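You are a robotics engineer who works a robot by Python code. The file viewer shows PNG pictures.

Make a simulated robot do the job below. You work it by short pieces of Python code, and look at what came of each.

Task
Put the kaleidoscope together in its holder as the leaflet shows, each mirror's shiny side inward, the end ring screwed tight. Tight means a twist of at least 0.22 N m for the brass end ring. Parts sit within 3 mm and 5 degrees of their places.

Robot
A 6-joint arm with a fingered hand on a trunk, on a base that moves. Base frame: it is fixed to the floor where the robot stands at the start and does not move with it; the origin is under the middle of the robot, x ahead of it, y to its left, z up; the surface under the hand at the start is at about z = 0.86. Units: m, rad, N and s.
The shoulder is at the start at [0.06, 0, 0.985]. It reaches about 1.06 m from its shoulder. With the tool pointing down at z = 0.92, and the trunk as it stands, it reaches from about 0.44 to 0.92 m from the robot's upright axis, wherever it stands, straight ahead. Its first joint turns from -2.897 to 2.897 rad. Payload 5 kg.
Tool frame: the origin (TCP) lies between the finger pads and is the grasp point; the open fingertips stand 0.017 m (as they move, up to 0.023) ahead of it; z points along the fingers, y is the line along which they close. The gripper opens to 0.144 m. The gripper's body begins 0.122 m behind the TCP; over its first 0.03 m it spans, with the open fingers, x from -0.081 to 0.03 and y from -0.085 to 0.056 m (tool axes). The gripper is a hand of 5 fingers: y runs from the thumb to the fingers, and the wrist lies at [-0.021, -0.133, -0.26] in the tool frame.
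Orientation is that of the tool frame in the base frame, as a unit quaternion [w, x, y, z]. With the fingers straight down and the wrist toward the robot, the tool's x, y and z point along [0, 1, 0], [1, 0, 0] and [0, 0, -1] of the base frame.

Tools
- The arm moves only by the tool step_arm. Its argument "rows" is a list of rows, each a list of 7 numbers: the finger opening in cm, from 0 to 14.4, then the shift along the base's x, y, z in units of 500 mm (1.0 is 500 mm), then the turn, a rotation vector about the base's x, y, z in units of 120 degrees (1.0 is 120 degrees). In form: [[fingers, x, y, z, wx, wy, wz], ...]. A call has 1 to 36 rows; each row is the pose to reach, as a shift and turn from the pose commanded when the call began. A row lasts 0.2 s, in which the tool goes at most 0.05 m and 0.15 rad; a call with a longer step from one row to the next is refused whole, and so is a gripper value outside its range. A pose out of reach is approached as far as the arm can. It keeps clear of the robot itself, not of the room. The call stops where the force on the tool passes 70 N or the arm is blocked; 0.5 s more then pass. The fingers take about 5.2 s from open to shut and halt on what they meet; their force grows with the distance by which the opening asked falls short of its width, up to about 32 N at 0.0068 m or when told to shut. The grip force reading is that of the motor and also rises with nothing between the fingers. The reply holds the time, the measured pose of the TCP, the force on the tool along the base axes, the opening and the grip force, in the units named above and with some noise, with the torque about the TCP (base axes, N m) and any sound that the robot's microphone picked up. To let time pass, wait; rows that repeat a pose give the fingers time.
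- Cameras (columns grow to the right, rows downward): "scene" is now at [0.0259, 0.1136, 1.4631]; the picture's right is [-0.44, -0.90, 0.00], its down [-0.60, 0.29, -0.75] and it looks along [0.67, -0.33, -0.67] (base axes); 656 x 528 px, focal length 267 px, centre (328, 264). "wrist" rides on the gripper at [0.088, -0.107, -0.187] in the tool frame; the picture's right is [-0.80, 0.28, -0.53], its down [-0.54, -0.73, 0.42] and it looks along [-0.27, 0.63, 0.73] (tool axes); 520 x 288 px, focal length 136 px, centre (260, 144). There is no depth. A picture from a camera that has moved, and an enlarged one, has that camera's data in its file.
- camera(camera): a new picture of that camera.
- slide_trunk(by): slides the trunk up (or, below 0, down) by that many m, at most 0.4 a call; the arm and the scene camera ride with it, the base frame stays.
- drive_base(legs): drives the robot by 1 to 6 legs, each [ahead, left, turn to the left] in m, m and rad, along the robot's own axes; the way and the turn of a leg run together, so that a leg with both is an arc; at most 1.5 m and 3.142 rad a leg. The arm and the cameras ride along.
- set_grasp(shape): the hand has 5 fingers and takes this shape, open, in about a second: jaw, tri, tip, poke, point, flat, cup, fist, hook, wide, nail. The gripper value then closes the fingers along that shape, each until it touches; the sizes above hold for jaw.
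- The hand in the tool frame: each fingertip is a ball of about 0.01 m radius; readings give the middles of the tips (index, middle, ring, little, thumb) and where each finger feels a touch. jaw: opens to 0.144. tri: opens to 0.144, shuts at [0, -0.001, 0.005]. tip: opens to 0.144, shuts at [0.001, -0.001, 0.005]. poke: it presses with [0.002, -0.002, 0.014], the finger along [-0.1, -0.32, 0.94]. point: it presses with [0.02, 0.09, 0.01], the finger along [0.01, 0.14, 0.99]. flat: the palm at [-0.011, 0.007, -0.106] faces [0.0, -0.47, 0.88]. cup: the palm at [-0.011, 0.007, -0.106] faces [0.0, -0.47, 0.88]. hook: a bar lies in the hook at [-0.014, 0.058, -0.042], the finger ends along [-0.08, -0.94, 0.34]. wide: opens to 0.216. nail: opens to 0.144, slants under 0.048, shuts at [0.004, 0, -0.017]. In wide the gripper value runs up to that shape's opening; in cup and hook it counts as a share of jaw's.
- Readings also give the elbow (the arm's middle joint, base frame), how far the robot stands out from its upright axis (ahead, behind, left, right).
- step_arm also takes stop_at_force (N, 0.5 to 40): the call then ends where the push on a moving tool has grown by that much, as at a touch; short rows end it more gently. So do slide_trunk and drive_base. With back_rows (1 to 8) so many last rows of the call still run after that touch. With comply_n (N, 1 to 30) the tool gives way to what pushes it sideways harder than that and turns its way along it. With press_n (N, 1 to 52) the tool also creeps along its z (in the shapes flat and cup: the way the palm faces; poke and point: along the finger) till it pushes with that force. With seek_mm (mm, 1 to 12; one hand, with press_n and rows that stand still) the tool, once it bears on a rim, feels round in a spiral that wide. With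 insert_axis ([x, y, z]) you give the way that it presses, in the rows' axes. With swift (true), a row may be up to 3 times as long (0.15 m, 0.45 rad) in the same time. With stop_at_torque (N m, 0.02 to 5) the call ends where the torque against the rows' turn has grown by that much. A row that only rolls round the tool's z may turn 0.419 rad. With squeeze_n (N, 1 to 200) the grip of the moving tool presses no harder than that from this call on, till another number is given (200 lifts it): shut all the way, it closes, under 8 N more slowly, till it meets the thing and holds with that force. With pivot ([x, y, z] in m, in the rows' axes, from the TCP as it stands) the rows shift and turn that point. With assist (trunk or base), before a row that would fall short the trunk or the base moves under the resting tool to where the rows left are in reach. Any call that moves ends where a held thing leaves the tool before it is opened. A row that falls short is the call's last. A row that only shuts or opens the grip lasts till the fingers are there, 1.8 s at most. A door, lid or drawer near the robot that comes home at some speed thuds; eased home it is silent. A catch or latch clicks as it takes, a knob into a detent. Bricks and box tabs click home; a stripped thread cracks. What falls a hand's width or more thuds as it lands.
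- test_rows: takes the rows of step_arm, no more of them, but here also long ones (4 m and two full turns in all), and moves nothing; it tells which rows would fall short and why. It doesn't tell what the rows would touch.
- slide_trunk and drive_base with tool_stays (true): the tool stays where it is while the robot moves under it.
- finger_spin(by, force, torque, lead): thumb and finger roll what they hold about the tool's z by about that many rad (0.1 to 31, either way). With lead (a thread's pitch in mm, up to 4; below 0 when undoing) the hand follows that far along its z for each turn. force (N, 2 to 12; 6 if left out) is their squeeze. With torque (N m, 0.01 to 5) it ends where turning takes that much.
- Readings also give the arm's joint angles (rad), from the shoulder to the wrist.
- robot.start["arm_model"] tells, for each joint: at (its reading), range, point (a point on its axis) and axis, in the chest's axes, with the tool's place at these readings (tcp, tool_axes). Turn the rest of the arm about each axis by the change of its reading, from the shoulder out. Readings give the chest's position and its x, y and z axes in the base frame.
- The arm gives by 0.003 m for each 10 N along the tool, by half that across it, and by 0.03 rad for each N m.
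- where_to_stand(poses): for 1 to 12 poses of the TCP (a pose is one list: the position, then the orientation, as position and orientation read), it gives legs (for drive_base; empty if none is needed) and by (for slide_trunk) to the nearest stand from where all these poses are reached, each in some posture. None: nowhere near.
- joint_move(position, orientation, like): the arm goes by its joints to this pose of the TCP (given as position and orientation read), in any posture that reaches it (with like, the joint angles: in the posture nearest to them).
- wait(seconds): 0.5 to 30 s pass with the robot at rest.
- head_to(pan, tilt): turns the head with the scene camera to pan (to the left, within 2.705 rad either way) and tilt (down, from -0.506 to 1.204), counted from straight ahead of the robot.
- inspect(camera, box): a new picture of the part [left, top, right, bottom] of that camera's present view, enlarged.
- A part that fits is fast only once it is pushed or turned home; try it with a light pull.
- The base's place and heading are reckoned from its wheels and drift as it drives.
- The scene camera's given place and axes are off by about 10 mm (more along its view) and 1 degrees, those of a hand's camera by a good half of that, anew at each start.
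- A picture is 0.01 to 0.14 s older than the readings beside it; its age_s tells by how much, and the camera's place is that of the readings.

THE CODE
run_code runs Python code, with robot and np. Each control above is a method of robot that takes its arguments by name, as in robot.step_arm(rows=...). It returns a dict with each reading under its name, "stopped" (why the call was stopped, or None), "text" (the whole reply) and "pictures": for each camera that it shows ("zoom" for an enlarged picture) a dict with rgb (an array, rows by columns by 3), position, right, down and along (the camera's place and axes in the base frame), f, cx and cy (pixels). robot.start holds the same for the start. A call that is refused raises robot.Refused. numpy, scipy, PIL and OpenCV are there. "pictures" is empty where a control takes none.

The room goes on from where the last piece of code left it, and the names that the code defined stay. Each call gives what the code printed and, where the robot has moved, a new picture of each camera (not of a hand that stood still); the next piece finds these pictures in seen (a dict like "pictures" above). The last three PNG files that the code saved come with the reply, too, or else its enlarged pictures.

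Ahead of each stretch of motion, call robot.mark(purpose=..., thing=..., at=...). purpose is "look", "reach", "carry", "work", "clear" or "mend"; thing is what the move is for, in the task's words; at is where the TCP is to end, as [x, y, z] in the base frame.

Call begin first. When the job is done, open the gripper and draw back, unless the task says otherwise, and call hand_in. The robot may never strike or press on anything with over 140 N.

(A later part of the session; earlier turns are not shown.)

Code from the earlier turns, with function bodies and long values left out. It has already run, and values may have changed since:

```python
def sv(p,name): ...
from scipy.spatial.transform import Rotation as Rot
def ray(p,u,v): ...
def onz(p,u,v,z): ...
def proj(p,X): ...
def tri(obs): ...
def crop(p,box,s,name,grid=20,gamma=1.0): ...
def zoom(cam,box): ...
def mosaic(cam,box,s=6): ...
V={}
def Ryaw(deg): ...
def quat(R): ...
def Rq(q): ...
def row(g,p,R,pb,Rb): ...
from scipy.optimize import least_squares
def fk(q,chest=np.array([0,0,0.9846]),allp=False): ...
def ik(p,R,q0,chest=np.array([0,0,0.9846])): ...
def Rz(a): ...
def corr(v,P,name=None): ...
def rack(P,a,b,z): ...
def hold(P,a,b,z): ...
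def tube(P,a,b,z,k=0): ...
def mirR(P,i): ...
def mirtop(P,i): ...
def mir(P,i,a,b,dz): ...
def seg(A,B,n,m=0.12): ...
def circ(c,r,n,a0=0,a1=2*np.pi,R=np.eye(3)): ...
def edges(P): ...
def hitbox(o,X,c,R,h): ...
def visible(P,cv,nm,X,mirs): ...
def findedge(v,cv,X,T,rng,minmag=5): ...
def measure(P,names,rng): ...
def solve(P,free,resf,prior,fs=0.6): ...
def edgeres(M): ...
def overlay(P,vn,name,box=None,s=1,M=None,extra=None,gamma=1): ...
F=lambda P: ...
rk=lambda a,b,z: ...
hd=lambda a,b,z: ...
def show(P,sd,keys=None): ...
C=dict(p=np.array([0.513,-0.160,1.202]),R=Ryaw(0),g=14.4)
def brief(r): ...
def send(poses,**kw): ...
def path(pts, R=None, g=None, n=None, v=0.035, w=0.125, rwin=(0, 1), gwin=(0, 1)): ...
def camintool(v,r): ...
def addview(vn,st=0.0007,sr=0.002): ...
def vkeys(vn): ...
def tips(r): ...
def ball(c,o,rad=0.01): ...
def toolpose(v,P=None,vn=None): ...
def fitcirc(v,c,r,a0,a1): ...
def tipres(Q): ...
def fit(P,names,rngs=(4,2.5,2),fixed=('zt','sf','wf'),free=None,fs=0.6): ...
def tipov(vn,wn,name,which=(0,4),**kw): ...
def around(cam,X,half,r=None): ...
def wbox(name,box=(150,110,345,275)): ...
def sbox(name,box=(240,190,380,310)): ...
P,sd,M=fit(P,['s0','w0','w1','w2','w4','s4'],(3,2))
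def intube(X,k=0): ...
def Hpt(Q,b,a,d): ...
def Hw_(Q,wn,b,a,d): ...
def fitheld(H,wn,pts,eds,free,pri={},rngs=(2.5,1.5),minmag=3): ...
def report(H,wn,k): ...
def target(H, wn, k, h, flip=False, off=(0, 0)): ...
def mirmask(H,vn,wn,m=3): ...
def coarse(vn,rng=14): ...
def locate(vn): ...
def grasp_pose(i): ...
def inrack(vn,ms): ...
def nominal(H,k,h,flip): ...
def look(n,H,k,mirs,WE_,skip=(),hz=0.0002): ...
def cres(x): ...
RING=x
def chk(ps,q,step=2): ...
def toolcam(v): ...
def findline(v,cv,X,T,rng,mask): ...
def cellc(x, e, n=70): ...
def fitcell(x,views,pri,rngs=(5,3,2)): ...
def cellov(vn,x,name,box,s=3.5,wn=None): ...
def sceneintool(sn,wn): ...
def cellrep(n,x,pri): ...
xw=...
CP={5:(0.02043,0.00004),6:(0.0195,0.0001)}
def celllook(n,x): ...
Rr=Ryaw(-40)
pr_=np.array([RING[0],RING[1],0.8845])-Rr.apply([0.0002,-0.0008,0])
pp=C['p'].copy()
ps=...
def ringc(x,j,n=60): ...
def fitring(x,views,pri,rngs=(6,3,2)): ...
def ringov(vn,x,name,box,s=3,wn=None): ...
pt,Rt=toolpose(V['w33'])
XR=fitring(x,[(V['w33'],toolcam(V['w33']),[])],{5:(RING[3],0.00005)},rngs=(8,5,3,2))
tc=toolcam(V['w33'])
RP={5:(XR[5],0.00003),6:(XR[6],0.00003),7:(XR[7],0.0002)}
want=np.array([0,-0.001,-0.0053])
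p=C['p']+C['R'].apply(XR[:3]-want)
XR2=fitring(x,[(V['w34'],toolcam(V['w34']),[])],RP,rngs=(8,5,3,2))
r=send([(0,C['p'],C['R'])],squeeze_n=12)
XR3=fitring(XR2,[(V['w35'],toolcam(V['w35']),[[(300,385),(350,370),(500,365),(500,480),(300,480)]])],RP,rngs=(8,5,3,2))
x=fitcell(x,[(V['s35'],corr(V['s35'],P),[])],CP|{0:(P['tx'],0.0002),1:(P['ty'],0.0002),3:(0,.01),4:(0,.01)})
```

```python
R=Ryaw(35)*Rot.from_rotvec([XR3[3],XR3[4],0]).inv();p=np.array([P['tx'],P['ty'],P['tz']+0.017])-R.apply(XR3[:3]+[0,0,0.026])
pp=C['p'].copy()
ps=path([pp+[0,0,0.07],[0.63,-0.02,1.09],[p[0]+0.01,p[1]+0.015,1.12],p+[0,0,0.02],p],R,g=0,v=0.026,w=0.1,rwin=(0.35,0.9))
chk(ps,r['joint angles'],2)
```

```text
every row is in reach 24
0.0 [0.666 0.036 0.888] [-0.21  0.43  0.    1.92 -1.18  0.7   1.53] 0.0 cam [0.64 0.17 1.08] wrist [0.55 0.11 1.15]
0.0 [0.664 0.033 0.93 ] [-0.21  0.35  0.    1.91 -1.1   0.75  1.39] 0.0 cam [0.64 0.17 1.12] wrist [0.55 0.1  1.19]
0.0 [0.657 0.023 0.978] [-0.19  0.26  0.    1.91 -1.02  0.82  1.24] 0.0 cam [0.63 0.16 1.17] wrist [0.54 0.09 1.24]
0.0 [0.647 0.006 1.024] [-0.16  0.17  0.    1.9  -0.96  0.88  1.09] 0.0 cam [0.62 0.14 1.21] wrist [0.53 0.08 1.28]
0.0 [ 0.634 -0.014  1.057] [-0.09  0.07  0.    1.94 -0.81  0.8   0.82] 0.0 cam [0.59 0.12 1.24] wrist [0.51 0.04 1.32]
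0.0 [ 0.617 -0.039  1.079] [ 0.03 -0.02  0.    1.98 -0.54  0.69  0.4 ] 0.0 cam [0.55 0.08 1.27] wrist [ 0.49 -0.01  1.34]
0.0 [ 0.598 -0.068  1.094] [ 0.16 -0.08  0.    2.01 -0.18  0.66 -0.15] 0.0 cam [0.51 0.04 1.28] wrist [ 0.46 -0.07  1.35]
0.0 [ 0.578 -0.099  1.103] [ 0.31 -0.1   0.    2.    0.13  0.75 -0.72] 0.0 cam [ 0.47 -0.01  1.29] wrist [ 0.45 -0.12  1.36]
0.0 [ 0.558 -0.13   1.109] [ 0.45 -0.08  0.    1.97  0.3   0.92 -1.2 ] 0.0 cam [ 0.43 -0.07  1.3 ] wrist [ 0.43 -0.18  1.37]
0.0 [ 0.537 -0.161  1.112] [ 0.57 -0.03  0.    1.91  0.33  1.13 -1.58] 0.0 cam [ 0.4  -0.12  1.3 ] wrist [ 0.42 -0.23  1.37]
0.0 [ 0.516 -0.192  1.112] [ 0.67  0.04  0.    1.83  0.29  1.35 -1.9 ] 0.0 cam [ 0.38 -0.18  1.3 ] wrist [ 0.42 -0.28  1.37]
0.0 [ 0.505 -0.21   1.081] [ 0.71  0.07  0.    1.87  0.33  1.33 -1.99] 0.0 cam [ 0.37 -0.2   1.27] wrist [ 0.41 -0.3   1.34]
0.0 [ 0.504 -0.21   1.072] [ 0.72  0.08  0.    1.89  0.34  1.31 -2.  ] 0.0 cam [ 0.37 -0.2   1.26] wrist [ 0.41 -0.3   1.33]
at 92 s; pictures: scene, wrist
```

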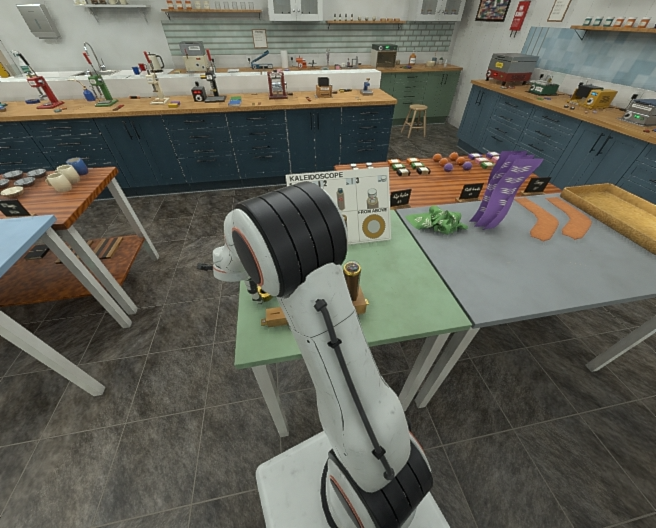

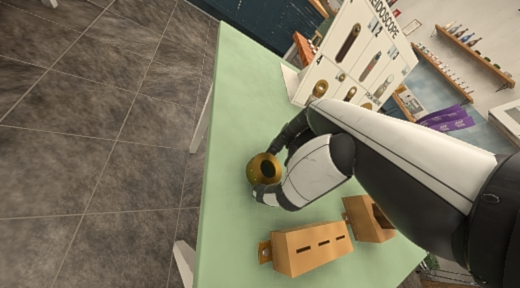

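```python
robot.mark(purpose='carry',thing='brass end ring',at=[*map(float,p)])
r=send(ps);print(r['text'])
RINGMASK=[(568,380),(580,315),(620,272),(680,245),(900,0),(1170,0),(1170,420),(1040,520),(890,610),(800,620),(750,580),(630,560),(600,480),(585,440)]
THUMB=[(600,445),(650,430),(800,425),(800,540),(600,540)]
def ringlook(n,x,skip=('g','rimi'),rngs=(6,4,2)):
    wn,sn=f'w{n}',f's{n}';wbox(wn,(130,80,345,275));sbox(sn,(320,235,390,310));V[sn]['mirs']=();o=np.array([120,180])
    V[wn].update(mirs=(),mask=[(RINGMASK+o).tolist()],skip=list(skip));locate(wn)
    x=fitring(x,[(V[wn],toolcam(V[wn]),[(THUMB+o).tolist()])],RP,rngs=rngs)
    p,R=toolpose(V[wn],P,wn);ax=R@Rot.from_rotvec([x[3],x[4],0]).apply([0,0,1]);b=p+R@x[:3]+ax*0.026-tube(P,0,0,P['tz']);print('bottom-rim',1000*b,'axis',ax,'tool-cmd',1000*(p-C['p']))
    ringov(wn,x,'a.png',(600,380,960,760),s=2.6);ringov(sn,x,'b.png',(100,50,300,280),s=4,wn=wn);return x,b,ax
XR4,b,ax=ringlook(36,XR3)
```

```text
time_s: 97.5
position: [0.5054, -0.2109, 1.0725]
orientation: [0.0, 0.46, 0.888, -0.004]
force: [-0.4, 0.5, -2.4]
torque: [0.05, 0.02, 0.01]
finger_gap: 0.0501
grip_force: 11.9
shape: tip
fingertips: [[0.0001, 0.0348, 0.0057], [-0.0118, -0.0039, -0.0843], [-0.0362, -0.0053, -0.0929], [-0.052, -0.0082, -0.1007], [0.0006, -0.0376, 0.0039]]
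touch: [[0.0, 0.0274, 0.0061], -, -, -, [0.0009, -0.0293, 0.0038]]
joint angles: [0.714, 0.082, 0.0, 1.878, 0.332, 1.316, -1.993]
elbow: [0.1141, -0.0474, 1.4555]
joints allow a turn about the tool's z of: [0.873, -0.873]
trunk travel left (down, up): [-0.514, 0.076]
robot x, y, heading: [-0.0022, -0.0007, 0.001]
stands out: [0.584, 0.319, 0.319, 0.364]
chest position: [0.0007, -0.0005, 1.1055]
chest axes: [[1.0, 0.0, -0.0007], [0.0, 1.0, 0.0003], [0.0007, -0.0003, 1.0]]
head pan, tilt: [-0.459, 0.728]
127 med 0.107 out 0.0 tip mm 0.53
127 med 0.098 out 0.0 tip mm 0.53
127 med 0.098 out 0.0 tip mm 0.53
w36_tx=-1.0(0.2) w36_ty=-0.8(0.3) w36_tz=-0.9(0.2) w36_rx=-0.6(0.7) w36_ry=-2.4(0.6) w36_rz=-0.3(0.5)
ring [ 0.96 -0.64 -5.69 -1.3   2.9  28.98 15.89 25.92] sd [0.12 0.16 0.24 2.19 1.93 0.03 0.02 0.13] [45, 58, 13] 0.39
bottom-rim [-0.0342 -0.967  17.4135] axis [-0.0022 -0.004  -1.    ] tool-cmd [ 0.3073 -1.1832  0.3665]
at 98 s; pictures: scene, wrist, a.png, b.png
```

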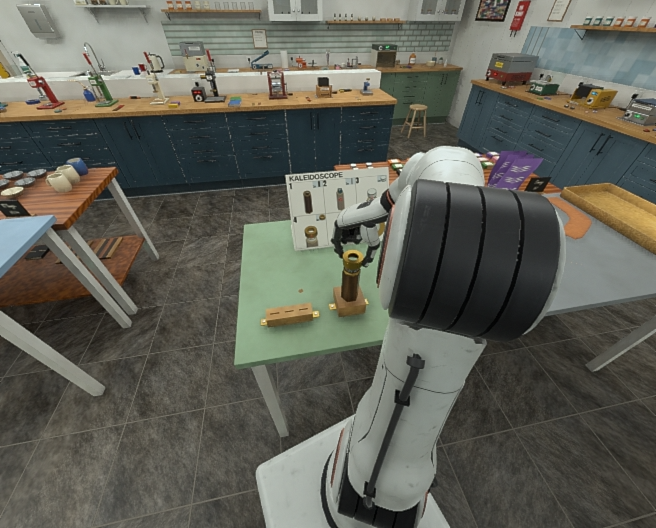

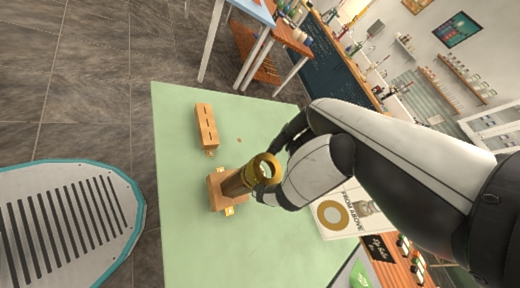

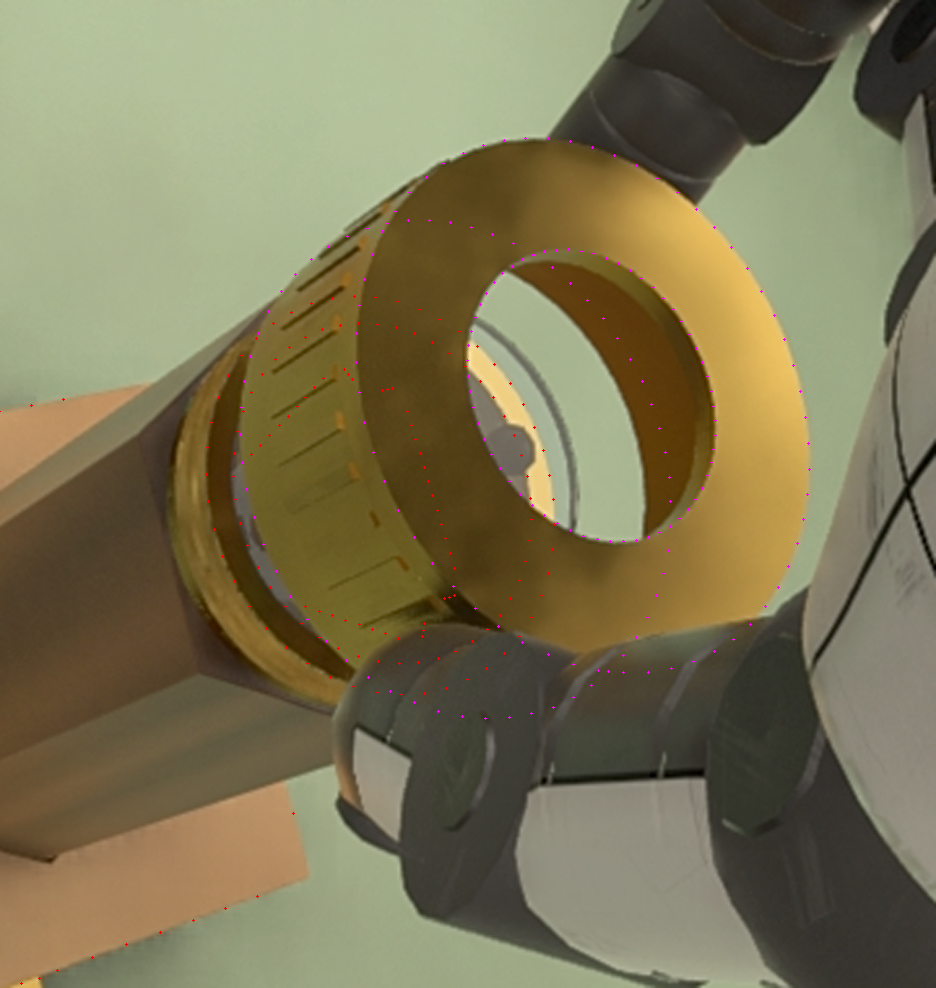

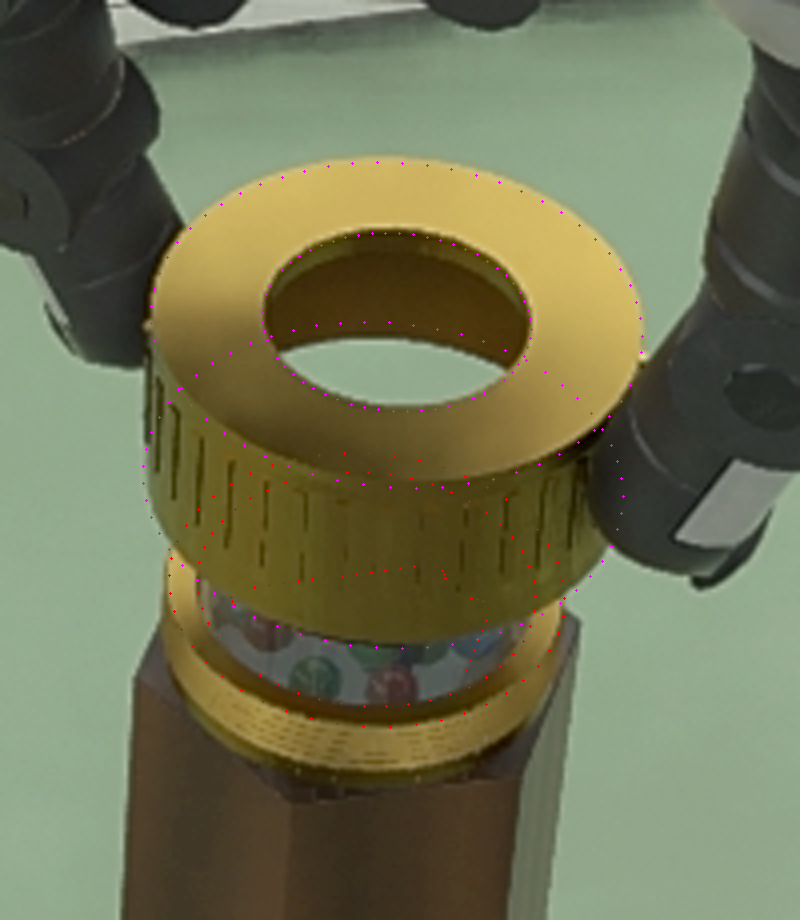

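```python
dR=Rot.from_rotvec(0.7*np.cross(ax,[0,0,-1.]));R=dR*C['R'];p=C['p']+np.array([-0.0001,0.0009,0]);bias=np.array(r['position'])-C['p']
robot.mark(purpose='carry',thing='brass end ring',at=[*map(float,p-[0,0,0.021])])
r=send([(0,p-[0,0,d*1e-3],R) for d in (3,7.5,12,15,16.7,18,19.2,20.4,21.6,22.8,24,25.2,26.4,27.6)],stop_at_force=3);print(r['text'])
if r['stopped']: C['p']=np.r_[p[:2],r['position'][2]-bias[2]]
XR5,b,ax=ringlook(37,XR4,skip=('g','rim'))
```

```text
time_s: 100.7
position: [0.506, -0.2096, 1.0499]
orientation: [0.0, 0.461, 0.888, -0.003]
force: [1.0, 0.5, -0.5]
torque: [0.03, -0.02, -0.04]
finger_gap: 0.0501
grip_force: 12.0
shape: tip
fingertips: [[0.0001, 0.0348, 0.0057], [-0.0118, -0.0039, -0.0843], [-0.0362, -0.0053, -0.0929], [-0.052, -0.0082, -0.1007], [0.0006, -0.0376, 0.0039]]
touch: [[0.0, 0.0276, 0.0058], -, -, -, [0.001, -0.029, 0.0036]]
joint angles: [0.714, 0.099, 0.0, 1.918, 0.37, 1.264, -2.018]
elbow: [0.1165, -0.0465, 1.4536]
joints allow a turn about the tool's z of: [0.873, -0.873]
trunk travel left (down, up): [-0.514, 0.076]
robot x, y, heading: [-0.0022, -0.0007, 0.001]
stands out: [0.583, 0.319, 0.319, 0.364]
chest position: [0.0008, -0.0005, 1.1054]
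chest axes: [[1.0, 0.0, -0.0007], [0.0, 1.0, 0.0003], [0.0007, -0.0003, 1.0]]
head pan, tilt: [-0.459, 0.728]
stopped in row 13: the force on the tool changed by as much as was asked; the commanded pose now lies on the row's line, as far along as the tool got
114 med 0.131 out 0.018 tip mm 0.53
114 med 0.135 out 0.009 tip mm 0.53
114 med 0.136 out 0.009 tip mm 0.53
w37_tx=0.4(0.5) w37_ty=0.4(0.4) w37_tz=-0.4(0.3) w37_rx=-0.7(1.0) w37_ry=0.7(1.5) w37_rz=-0.2(0.5)
ring [ 0.91 -0.53 -5.69 -8.07 -1.53 28.98 15.87 26.07] sd [0.12 0.15 0.23 2.24 1.91 0.03 0.02 0.13] [44, 60, 14] 0.32
bottom-rim [ 0.0207  0.4285 -5.6112] axis [ 0.006  -0.0024 -1.    ] tool-cmd [ 0.1384 -0.7389 -0.0548]
at 101 s; pictures: scene, wrist, a.png, b.png
```

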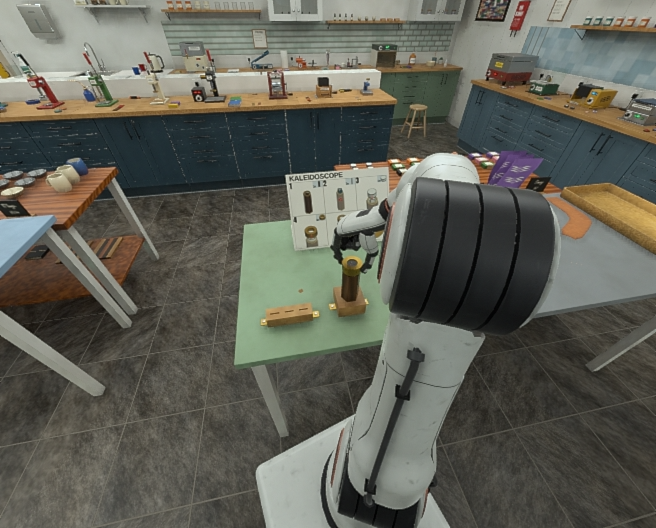

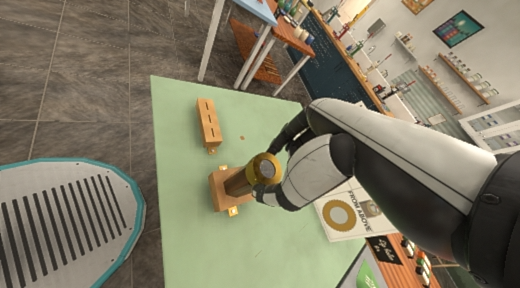

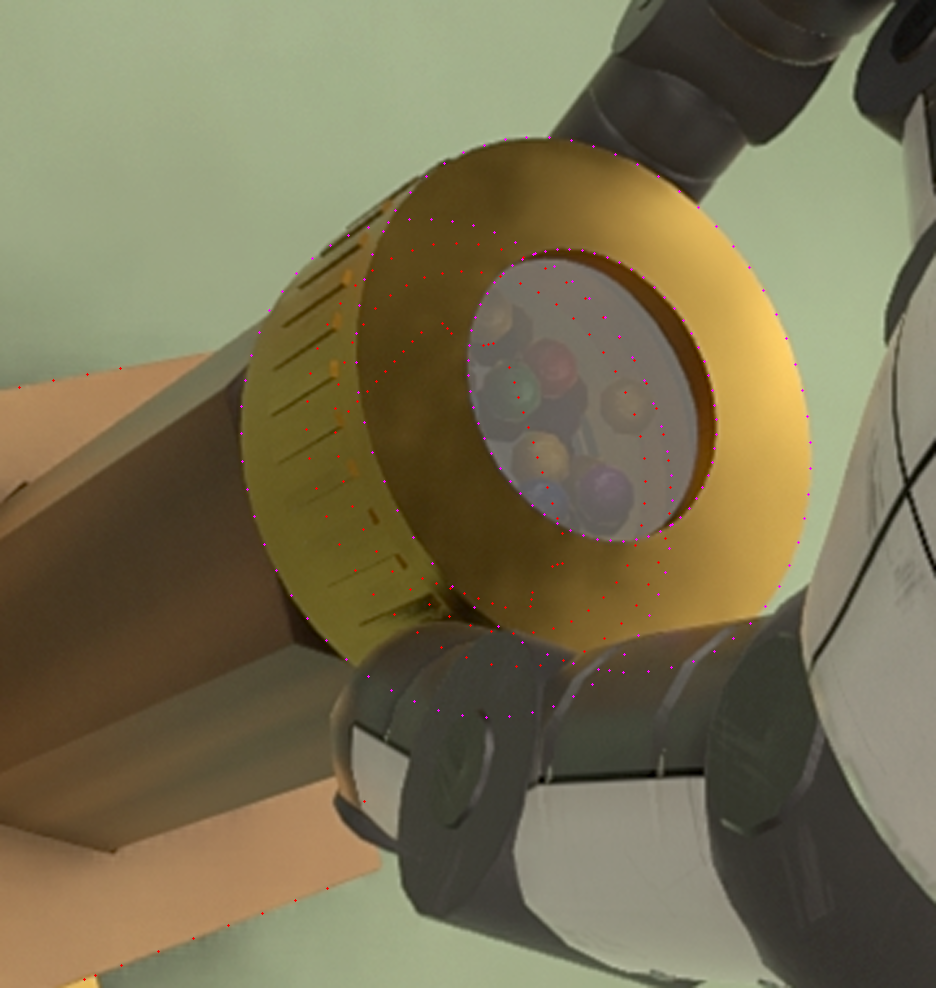

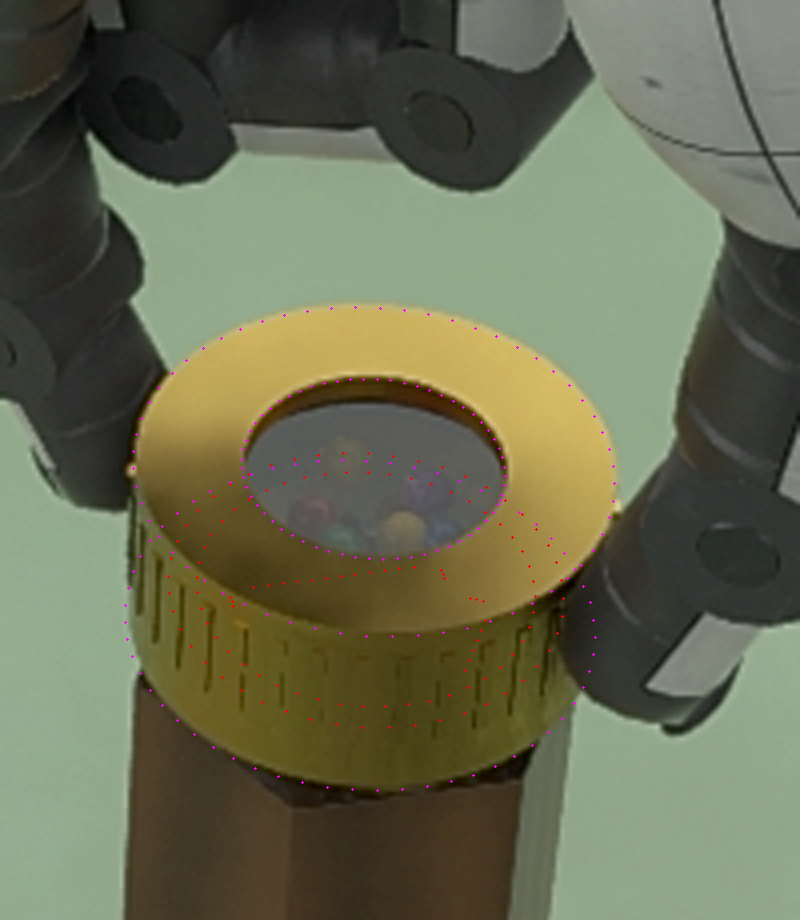

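```python
def ringscene(sn,z0):
    x=np.r_[P['tx'],P['ty'],z0,0,0,XR[5],XR[6],-0.026]
    x=fitring(x,[(V[sn],corr(V[sn],P),[])],{0:(P['tx'],0.0001),1:(P['ty'],0.0001),7:(-0.026,0.0003)},rngs=(5,3,2));print('top above rim',1000*(x[2]-P['tz']));return x
xs=ringscene('s37',P['tz']+0.0204)
robot.mark(purpose='work',thing='brass end ring',at=[*map(float,C['p']-[0,0,0.001])])
r=robot.finger_spin(by=3.14,force=8,torque=0.15,lead=2.0);print(r['text'])
XR6,b,ax=ringlook(38,XR5,skip=('g','rim'),rngs=(9,6,4,2));xs=ringscene('s38',xs[2]-0.001)
```

```text
ring [ 503.59 -209.73 1055.76   -2.49   -2.39   29.04   15.85  -26.04] sd [0.09 0.06 0.1  2.65 2.69 0.05 0.04 0.1 ] [59, 60, 22] 0.29
top above rim 20.651844941566686
time_s: 113.4
position: [0.5046, -0.2079, 1.0494]
orientation: [-0.001, 0.461, 0.887, -0.004]
force: [1.0, -1.0, 0.1]
torque: [-0.02, 0.02, -0.03]
finger_gap: 0.0555
grip_force: 0.0
shape: tip
fingertips: [[0.0103, 0.0377, 0.0061], [-0.013, -0.0054, -0.0725], [-0.0348, -0.0082, -0.0838], [-0.0521, -0.009, -0.0927], [-0.0106, -0.04, 0.0051]]
joint angles: [0.712, 0.098, 0.0, 1.92, 0.37, 1.26, -2.016]
elbow: [0.1165, -0.0465, 1.4536]
trunk travel left (down, up): [-0.514, 0.076]
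robot x, y, heading: [-0.0022, -0.0007, 0.001]
stands out: [0.583, 0.319, 0.319, 0.363]
chest position: [0.0006, -0.0004, 1.1055]
chest axes: [[1.0, 0.0, -0.0006], [0.0, 1.0, 0.0003], [0.0006, -0.0003, 1.0]]
head pan, tilt: [-0.459, 0.728]
fingers rolled: 3.159
strokes: 6
114 med 0.143 out 0.0 tip mm 0.53
114 med 0.134 out 0.0 tip mm 0.53
114 med 0.134 out 0.0 tip mm 0.53
w38_tx=-0.6(0.5) w38_ty=0.4(0.4) w38_tz=-0.7(0.3) w38_rx=-1.7(1.0) w38_ry=2.3(1.5) w38_rz=-0.4(0.5)
ring [-0.41 -0.01 -5.54 -5.85  4.83 28.99 15.87 25.87] sd [0.12 0.16 0.24 2.28 2.04 0.03 0.02 0.13] [41, 60, 14] 0.38
bottom-rim [ 0.1612 -0.0075 -6.4084] axis [-0.0012  0.0006 -1.    ] tool-cmd [-0.7353 -0.4833 -0.7108]
ring [ 503.53 -209.82 1055.25   -1.16    0.49   28.95   15.81  -25.99] sd [0.09 0.06 0.1  2.64 2.65 0.05 0.04 0.1 ] [58, 60, 22] 0.27
top above rim 20.134345453154623
at 113 s; pictures: scene, wrist, a.png, b.png
```

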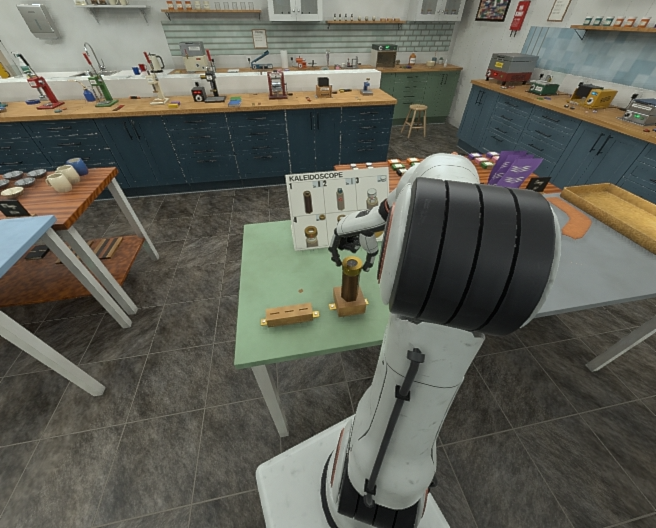

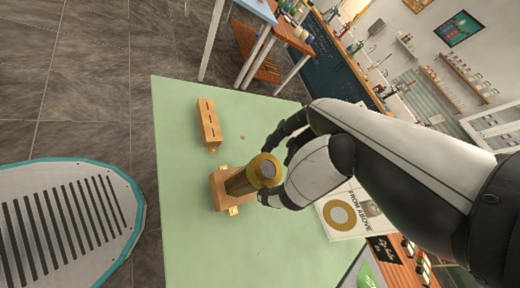

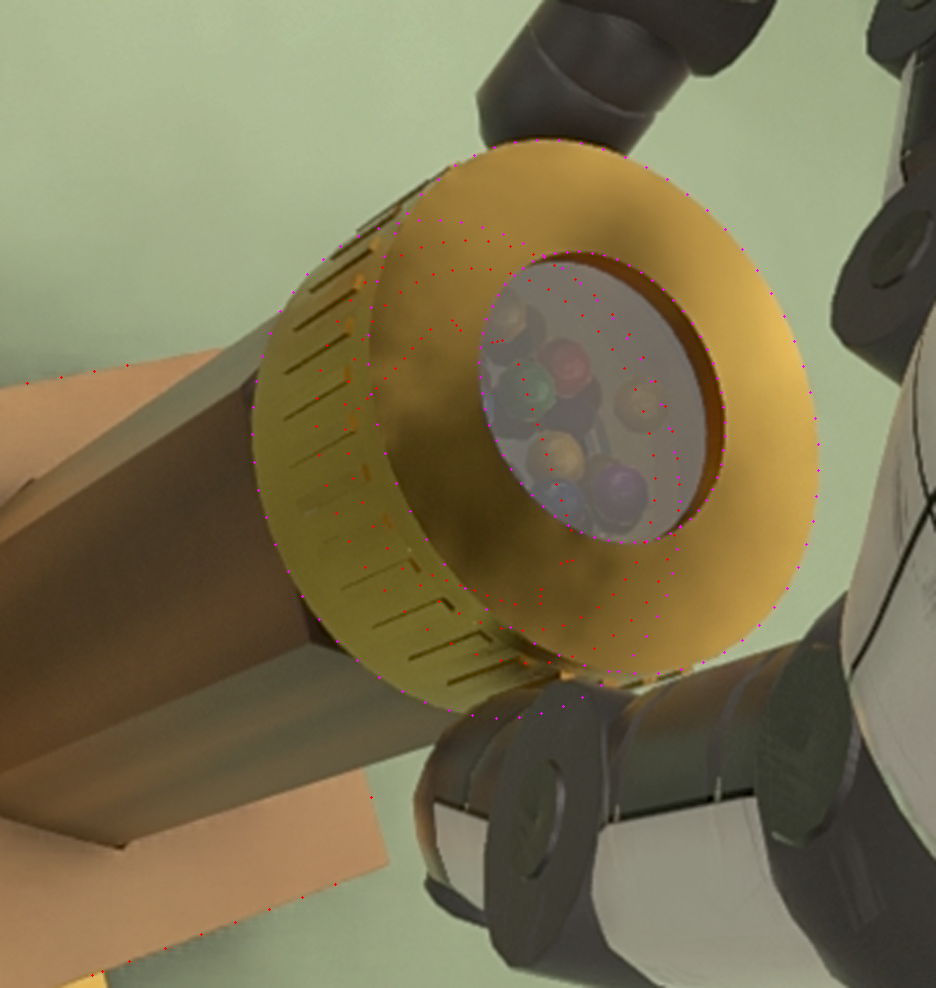

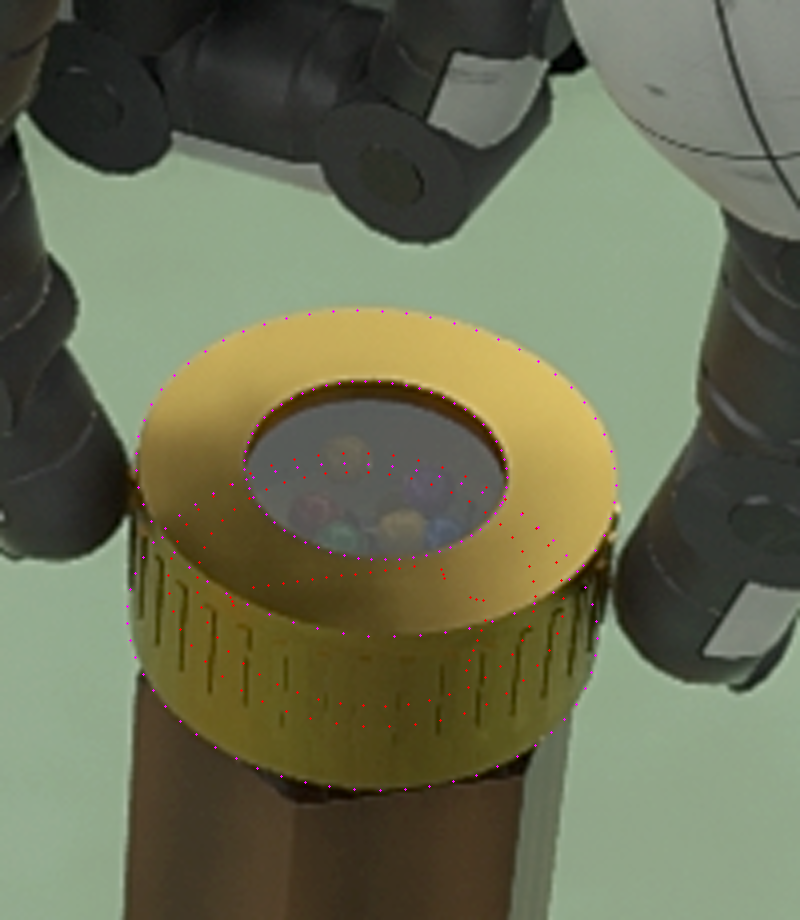

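```python
robot.mark(purpose='work',thing='brass end ring',at=[*map(float,C['p']-[0,0,0.004])])
r=robot.finger_spin(by=15.5,force=10,torque=0.3,lead=1.1);print(r['text'])
XR6,b,ax=ringlook(39,XR6,skip=('g','rim'),rngs=(9,6,4,2));xs=ringscene('s39',P['tz']+b[2]+0.026)
```

```text
time_s: 147.5
position: [0.5051, -0.2072, 1.0465]
orientation: [0.0, 0.461, 0.887, -0.001]
force: [-0.2, -0.4, 0.2]
mean force: [-0.91, -0.66, -0.02]
torque: [-0.04, -0.02, -0.02]
finger_gap: 0.0594
grip_force: 0.1
shape: tip
fingertips: [[-0.0013, 0.0426, 0.0064], [-0.0122, -0.0047, -0.0725], [-0.0344, -0.0091, -0.0831], [-0.0515, -0.0092, -0.0923], [0.001, -0.0403, 0.0037]]
joint angles: [0.714, 0.099, 0.0, 1.927, 0.382, 1.251, -2.023]
elbow: [0.1165, -0.0465, 1.4536]
trunk travel left (down, up): [-0.514, 0.076]
robot x, y, heading: [-0.0023, -0.0006, 0.001]
stands out: [0.582, 0.319, 0.319, 0.363]
chest position: [0.0005, -0.0003, 1.1055]
chest axes: [[1.0, 0.0001, -0.0006], [-0.0001, 1.0, 0.0003], [0.0006, -0.0003, 1.0]]
head pan, tilt: [-0.459, 0.728]
fingers rolled: 12.113
strokes: 16
stopped: the twist at the wrist rose to the torque asked for
111 med 0.13 out 0.0 tip mm 0.53
111 med 0.132 out 0.0 tip mm 0.53
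111 med 0.133 out 0.0 tip mm 0.53
w39_tx=-0.7(0.5) w39_ty=-0.3(0.4) w39_tz=1.0(0.3) w39_rx=-1.3(1.0) w39_ry=-0.1(1.5) w39_rz=-0.0(0.5)
ring [-1.15 -0.27 -4.29 -3.09  5.38 28.98 15.88 26.03] sd [0.12 0.15 0.24 2.26 1.98 0.03 0.02 0.12] [43, 56, 14] 0.37
bottom-rim [  0.8651  -0.1641 -10.3802] axis [ 0.0008  0.001  -1.    ] tool-cmd [-0.2674  0.1192 -3.4326]
ring [ 503.53 -209.82 1051.91   -1.39   -1.56   28.9    15.8   -25.97] sd [0.09 0.06 0.1  2.72 2.78 0.05 0.04 0.1 ] [58, 60, 22] 0.31
top above rim 16.792478832920345
at 147 s; pictures: scene, wrist, a.png, b.png
```

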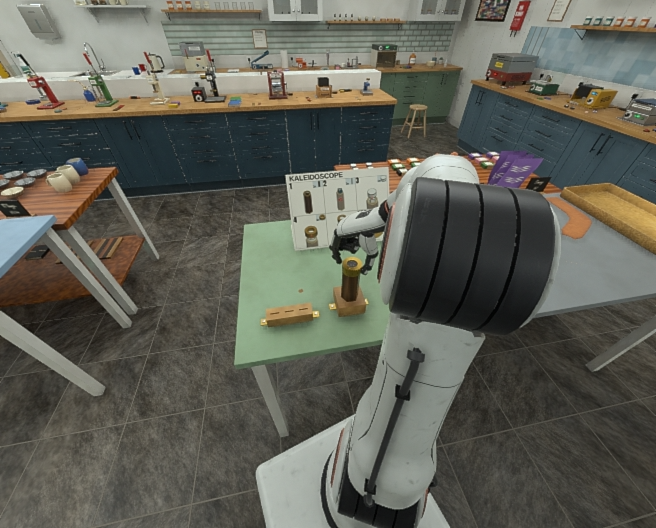

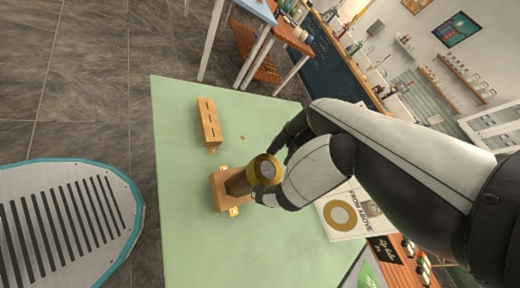

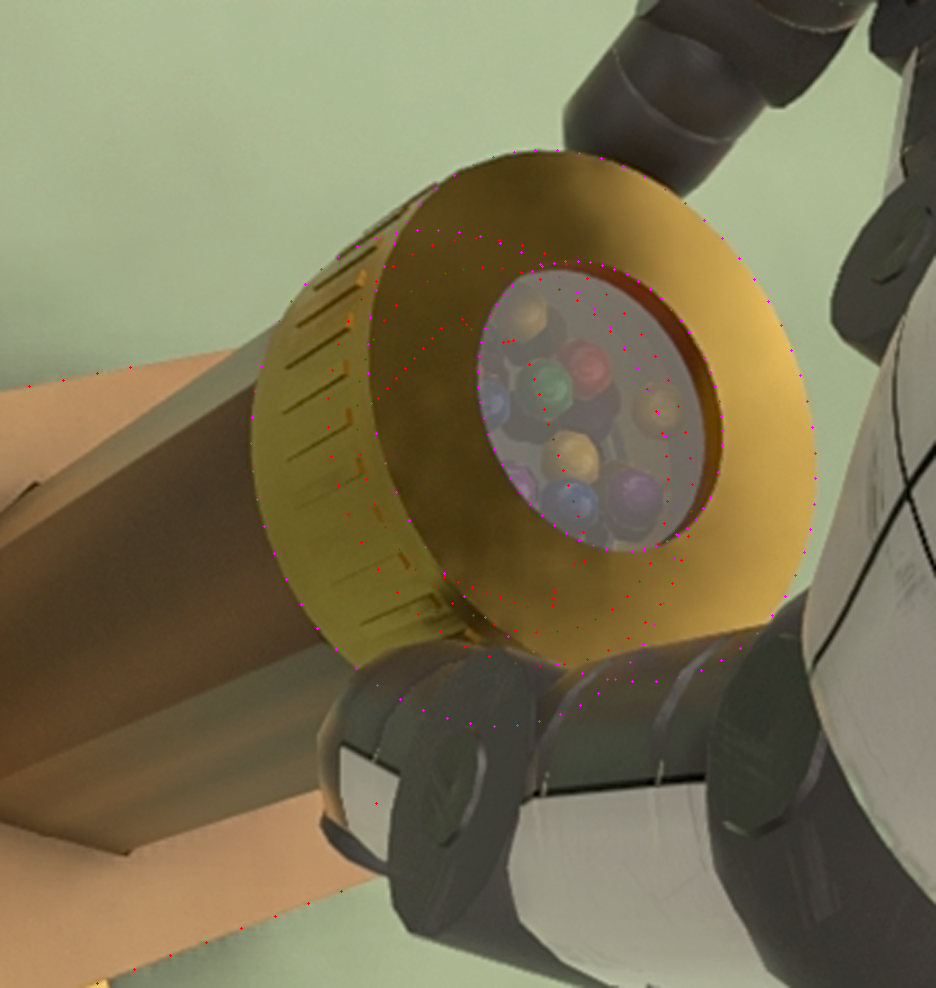

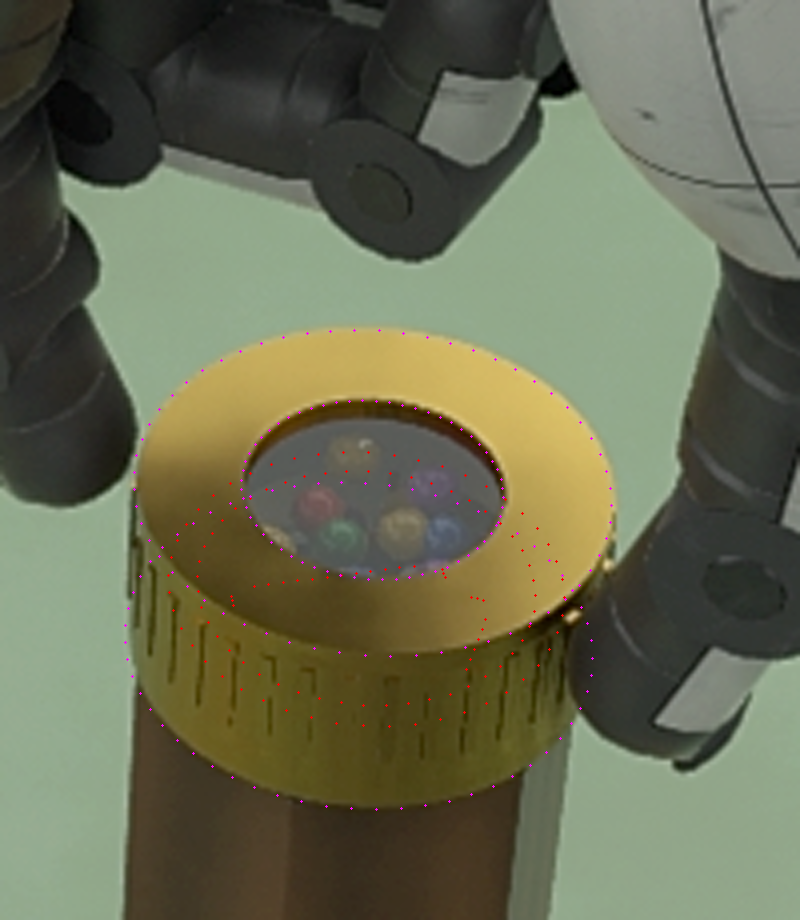

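```python
C['p']=toolpose(V['w39'],P,'w39')[0].copy();C['g']=6.0
p=C['p']+C['R'].apply([-0.0007,0,0.0005]);R0_=C['R']
robot.mark(purpose='work',thing='brass end ring',at=[*map(float,p)])
r=send([(0,p,R0_),(0,p,R0_),(0,p,R0_)],squeeze_n=18);print(r['text'])
wbox('w40',(230,140,295,205))
if r['grip_force']>10 and not r['stopped']:
    q0=Rq(r['orientation'])
    r=send([(0,p,Rot.from_rotvec([0,0,-0.015*(j+1)])*R0_) for j in range(24)],stop_at_torque=0.3);print(r['text'])
    turned=(Rq(r['orientation'])*q0.inv()).as_rotvec();print('turned',turned)
    if r['stopped']: C['R']=Rot.from_rotvec([0,0,turned[2]])*R0_
    wbox('w41',(230,140,295,205));sbox('s41',(320,235,390,310))
    crop(V['s39'],[115,120,275,270],6,'a.png',grid=10,gamma=.8);crop(V['s41'],[115,120,275,270],6,'b.png',grid=10,gamma=.8)
```

```text
time_s: 149.2
position: [0.5045, -0.209, 1.0462]
orientation: [0.001, 0.462, 0.887, -0.002]
force: [-0.2, -0.3, 0.3]
mean force: [-0.49, 0.23, 0.06]
torque: [0.02, -0.01, 0.0]
finger_gap: 0.0502
grip_force: 18.0
shape: tip
fingertips: [[0.0002, 0.0345, 0.0055], [-0.0123, -0.0049, -0.0818], [-0.0359, -0.009, -0.0911], [-0.052, -0.0083, -0.0989], [0.0009, -0.036, 0.004]]
touch: [[-0.0002, 0.0283, 0.0058], -, -, -, [0.0005, -0.029, 0.0041]]
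joint angles: [0.716, 0.103, 0.0, 1.925, 0.382, 1.251, -2.026]
elbow: [0.1168, -0.0493, 1.4511]
joints allow a turn about the tool's z of: [0.873, -1.047]
trunk travel left (down, up): [-0.514, 0.076]
robot x, y, heading: [-0.0022, -0.0007, 0.001]
stands out: [0.583, 0.319, 0.319, 0.364]
chest position: [0.0006, -0.0004, 1.1055]
chest axes: [[1.0, 0.0, -0.0006], [0.0, 1.0, 0.0003], [0.0006, -0.0003, 1.0]]
head pan, tilt: [-0.459, 0.728]
time_s: 151.8
position: [0.505, -0.2082, 1.0458]
orientation: [-0.002, 0.5, 0.866, -0.001]
force: [-2.4, 0.4, 0.9]
torque: [-0.01, 0.03, 0.32]
finger_gap: 0.0492
grip_force: 18.4
shape: tip
fingertips: [[0.0002, 0.0345, 0.0055], [-0.0118, -0.0026, -0.0827], [-0.0363, -0.0063, -0.0926], [-0.0519, -0.0066, -0.1001], [-0.001, -0.0372, 0.0037]]
touch: [[-0.0003, 0.0276, 0.0052], -, -, -, [-0.0006, -0.0293, 0.0042]]
joint angles: [0.71, 0.073, 0.0, 1.96, 0.41, 1.183, -1.93]
elbow: [0.1083, -0.0438, 1.4573]
joints allow a turn about the tool's z of: [0.698, -1.047]
trunk travel left (down, up): [-0.514, 0.076]
robot x, y, heading: [-0.0022, -0.0007, 0.001]
stands out: [0.58, 0.319, 0.319, 0.356]
chest position: [0.0004, -0.0003, 1.1055]
chest axes: [[1.0, 0.0, -0.0004], [0.0, 1.0, 0.0002], [0.0004, -0.0002, 1.0]]
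head pan, tilt: [-0.459, 0.728]
stopped in row 8: the torque grew by the amount asked; the commanded pose is now the measured one
turned [ 0.0045  0.0042 -0.0868]
at 152 s; pictures: scene, wrist, a.png, b.png
```

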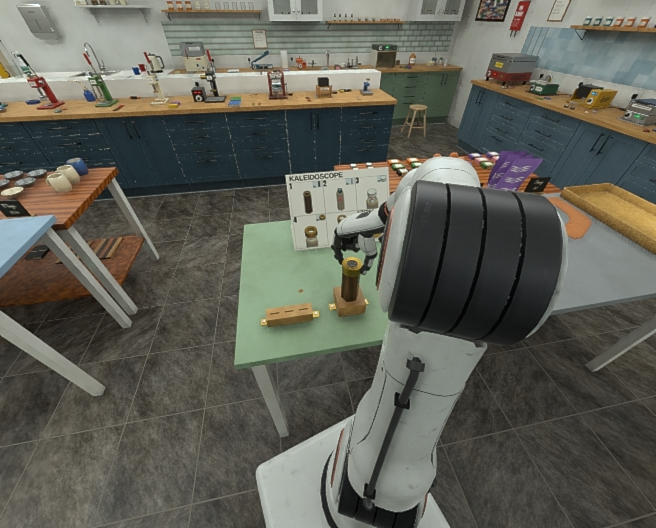

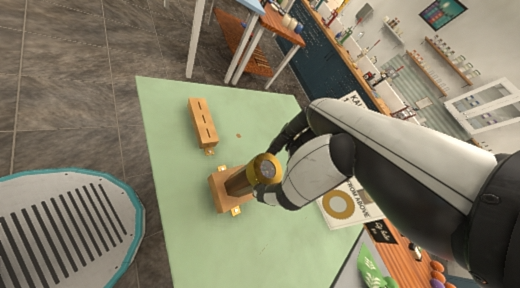

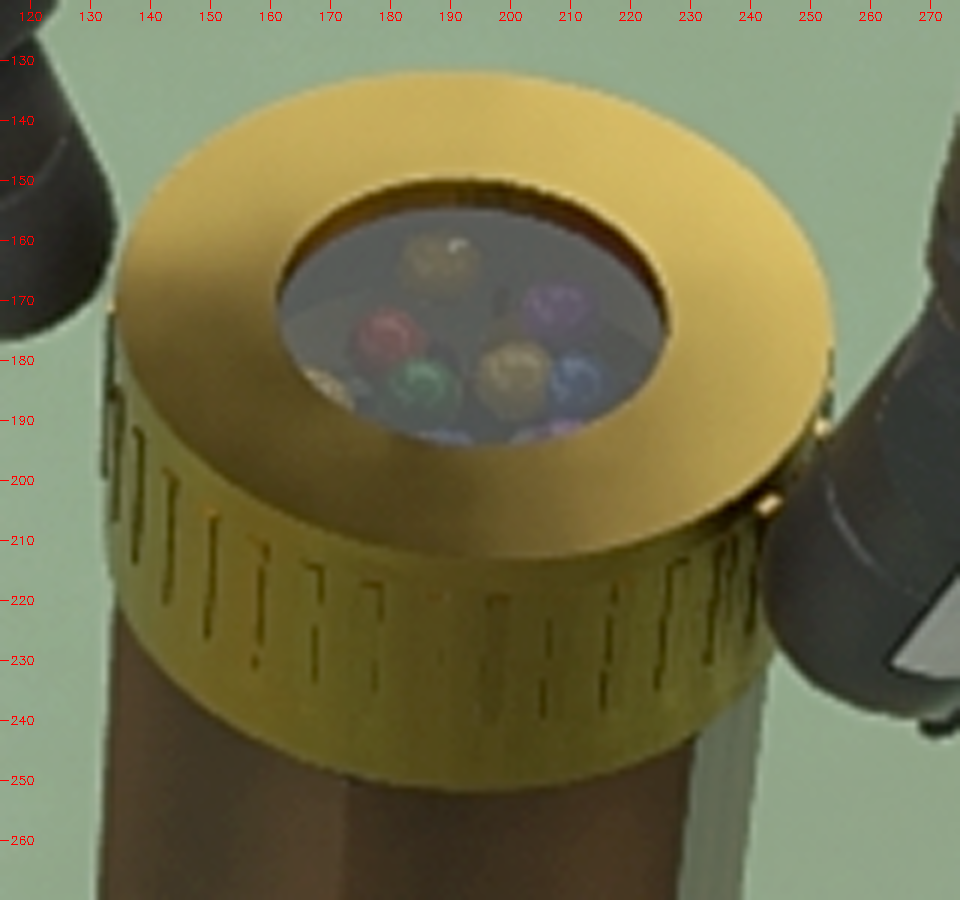

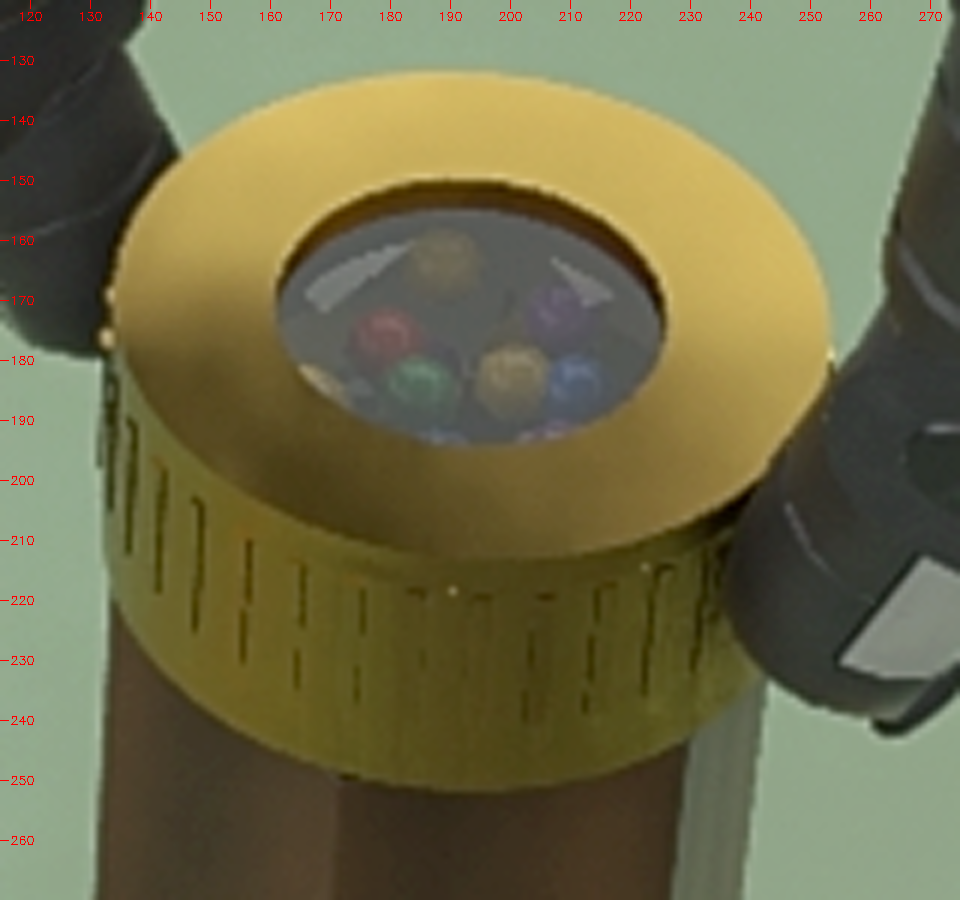

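```python
p=C['p']+[0,0,0.12]
robot.mark(purpose='clear',thing='brass end ring',at=[*map(float,p)])
C['g']=7.4
ps=[(7.4,C['p'].copy(),C['R'])]+path([p],g=9.0,n=7)
r=send(ps);print(r['text'])
wbox('w42',(130,80,345,275));sbox('s42',(240,170,400,340));V['s42']['mirs']=()
xs=ringscene('s42',xs[2]);sv(V['s42'],'a.png');crop(V['w42'],[420,480,800,820],2.6,'b.png',grid=0)
```

```text
time_s: 154.9
position: [0.5064, -0.2075, 1.1659]
orientation: [0.0, 0.505, 0.863, 0.0]
force: [-0.2, -0.7, 0.2]
torque: [-0.02, 0.02, 0.01]
finger_gap: 0.0919
grip_force: 0.1
shape: tip
fingertips: [[0.0001, 0.0551, 0.0058], [-0.0119, -0.0053, -0.0669], [-0.035, -0.0097, -0.0789], [-0.0511, -0.0126, -0.0882], [-0.0001, -0.0565, 0.0048]]
joint angles: [0.709, -0.003, 0.0, 1.749, 0.225, 1.452, -1.81]
elbow: [0.0895, -0.0253, 1.4582]
joints allow a turn about the tool's z of: [3.316, -1.047]
trunk travel left (down, up): [-0.514, 0.076]
robot x, y, heading: [-0.0022, -0.0007, 0.001]
stands out: [0.58, 0.319, 0.319, 0.35]
chest position: [0.0006, -0.0004, 1.1055]
chest axes: [[1.0, 0.0, -0.0005], [0.0, 1.0, 0.0002], [0.0005, -0.0002, 1.0]]
head pan, tilt: [-0.459, 0.728]
ring [ 503.55 -209.8  1051.88   -1.15   -1.24   28.97   15.68  -25.95] sd [0.09 0.06 0.1  2.44 2.52 0.04 0.04 0.09] [60, 60, 21] 0.15
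top above rim 16.77043274995471
at 155 s; pictures: scene, wrist, a.png, b.png
```

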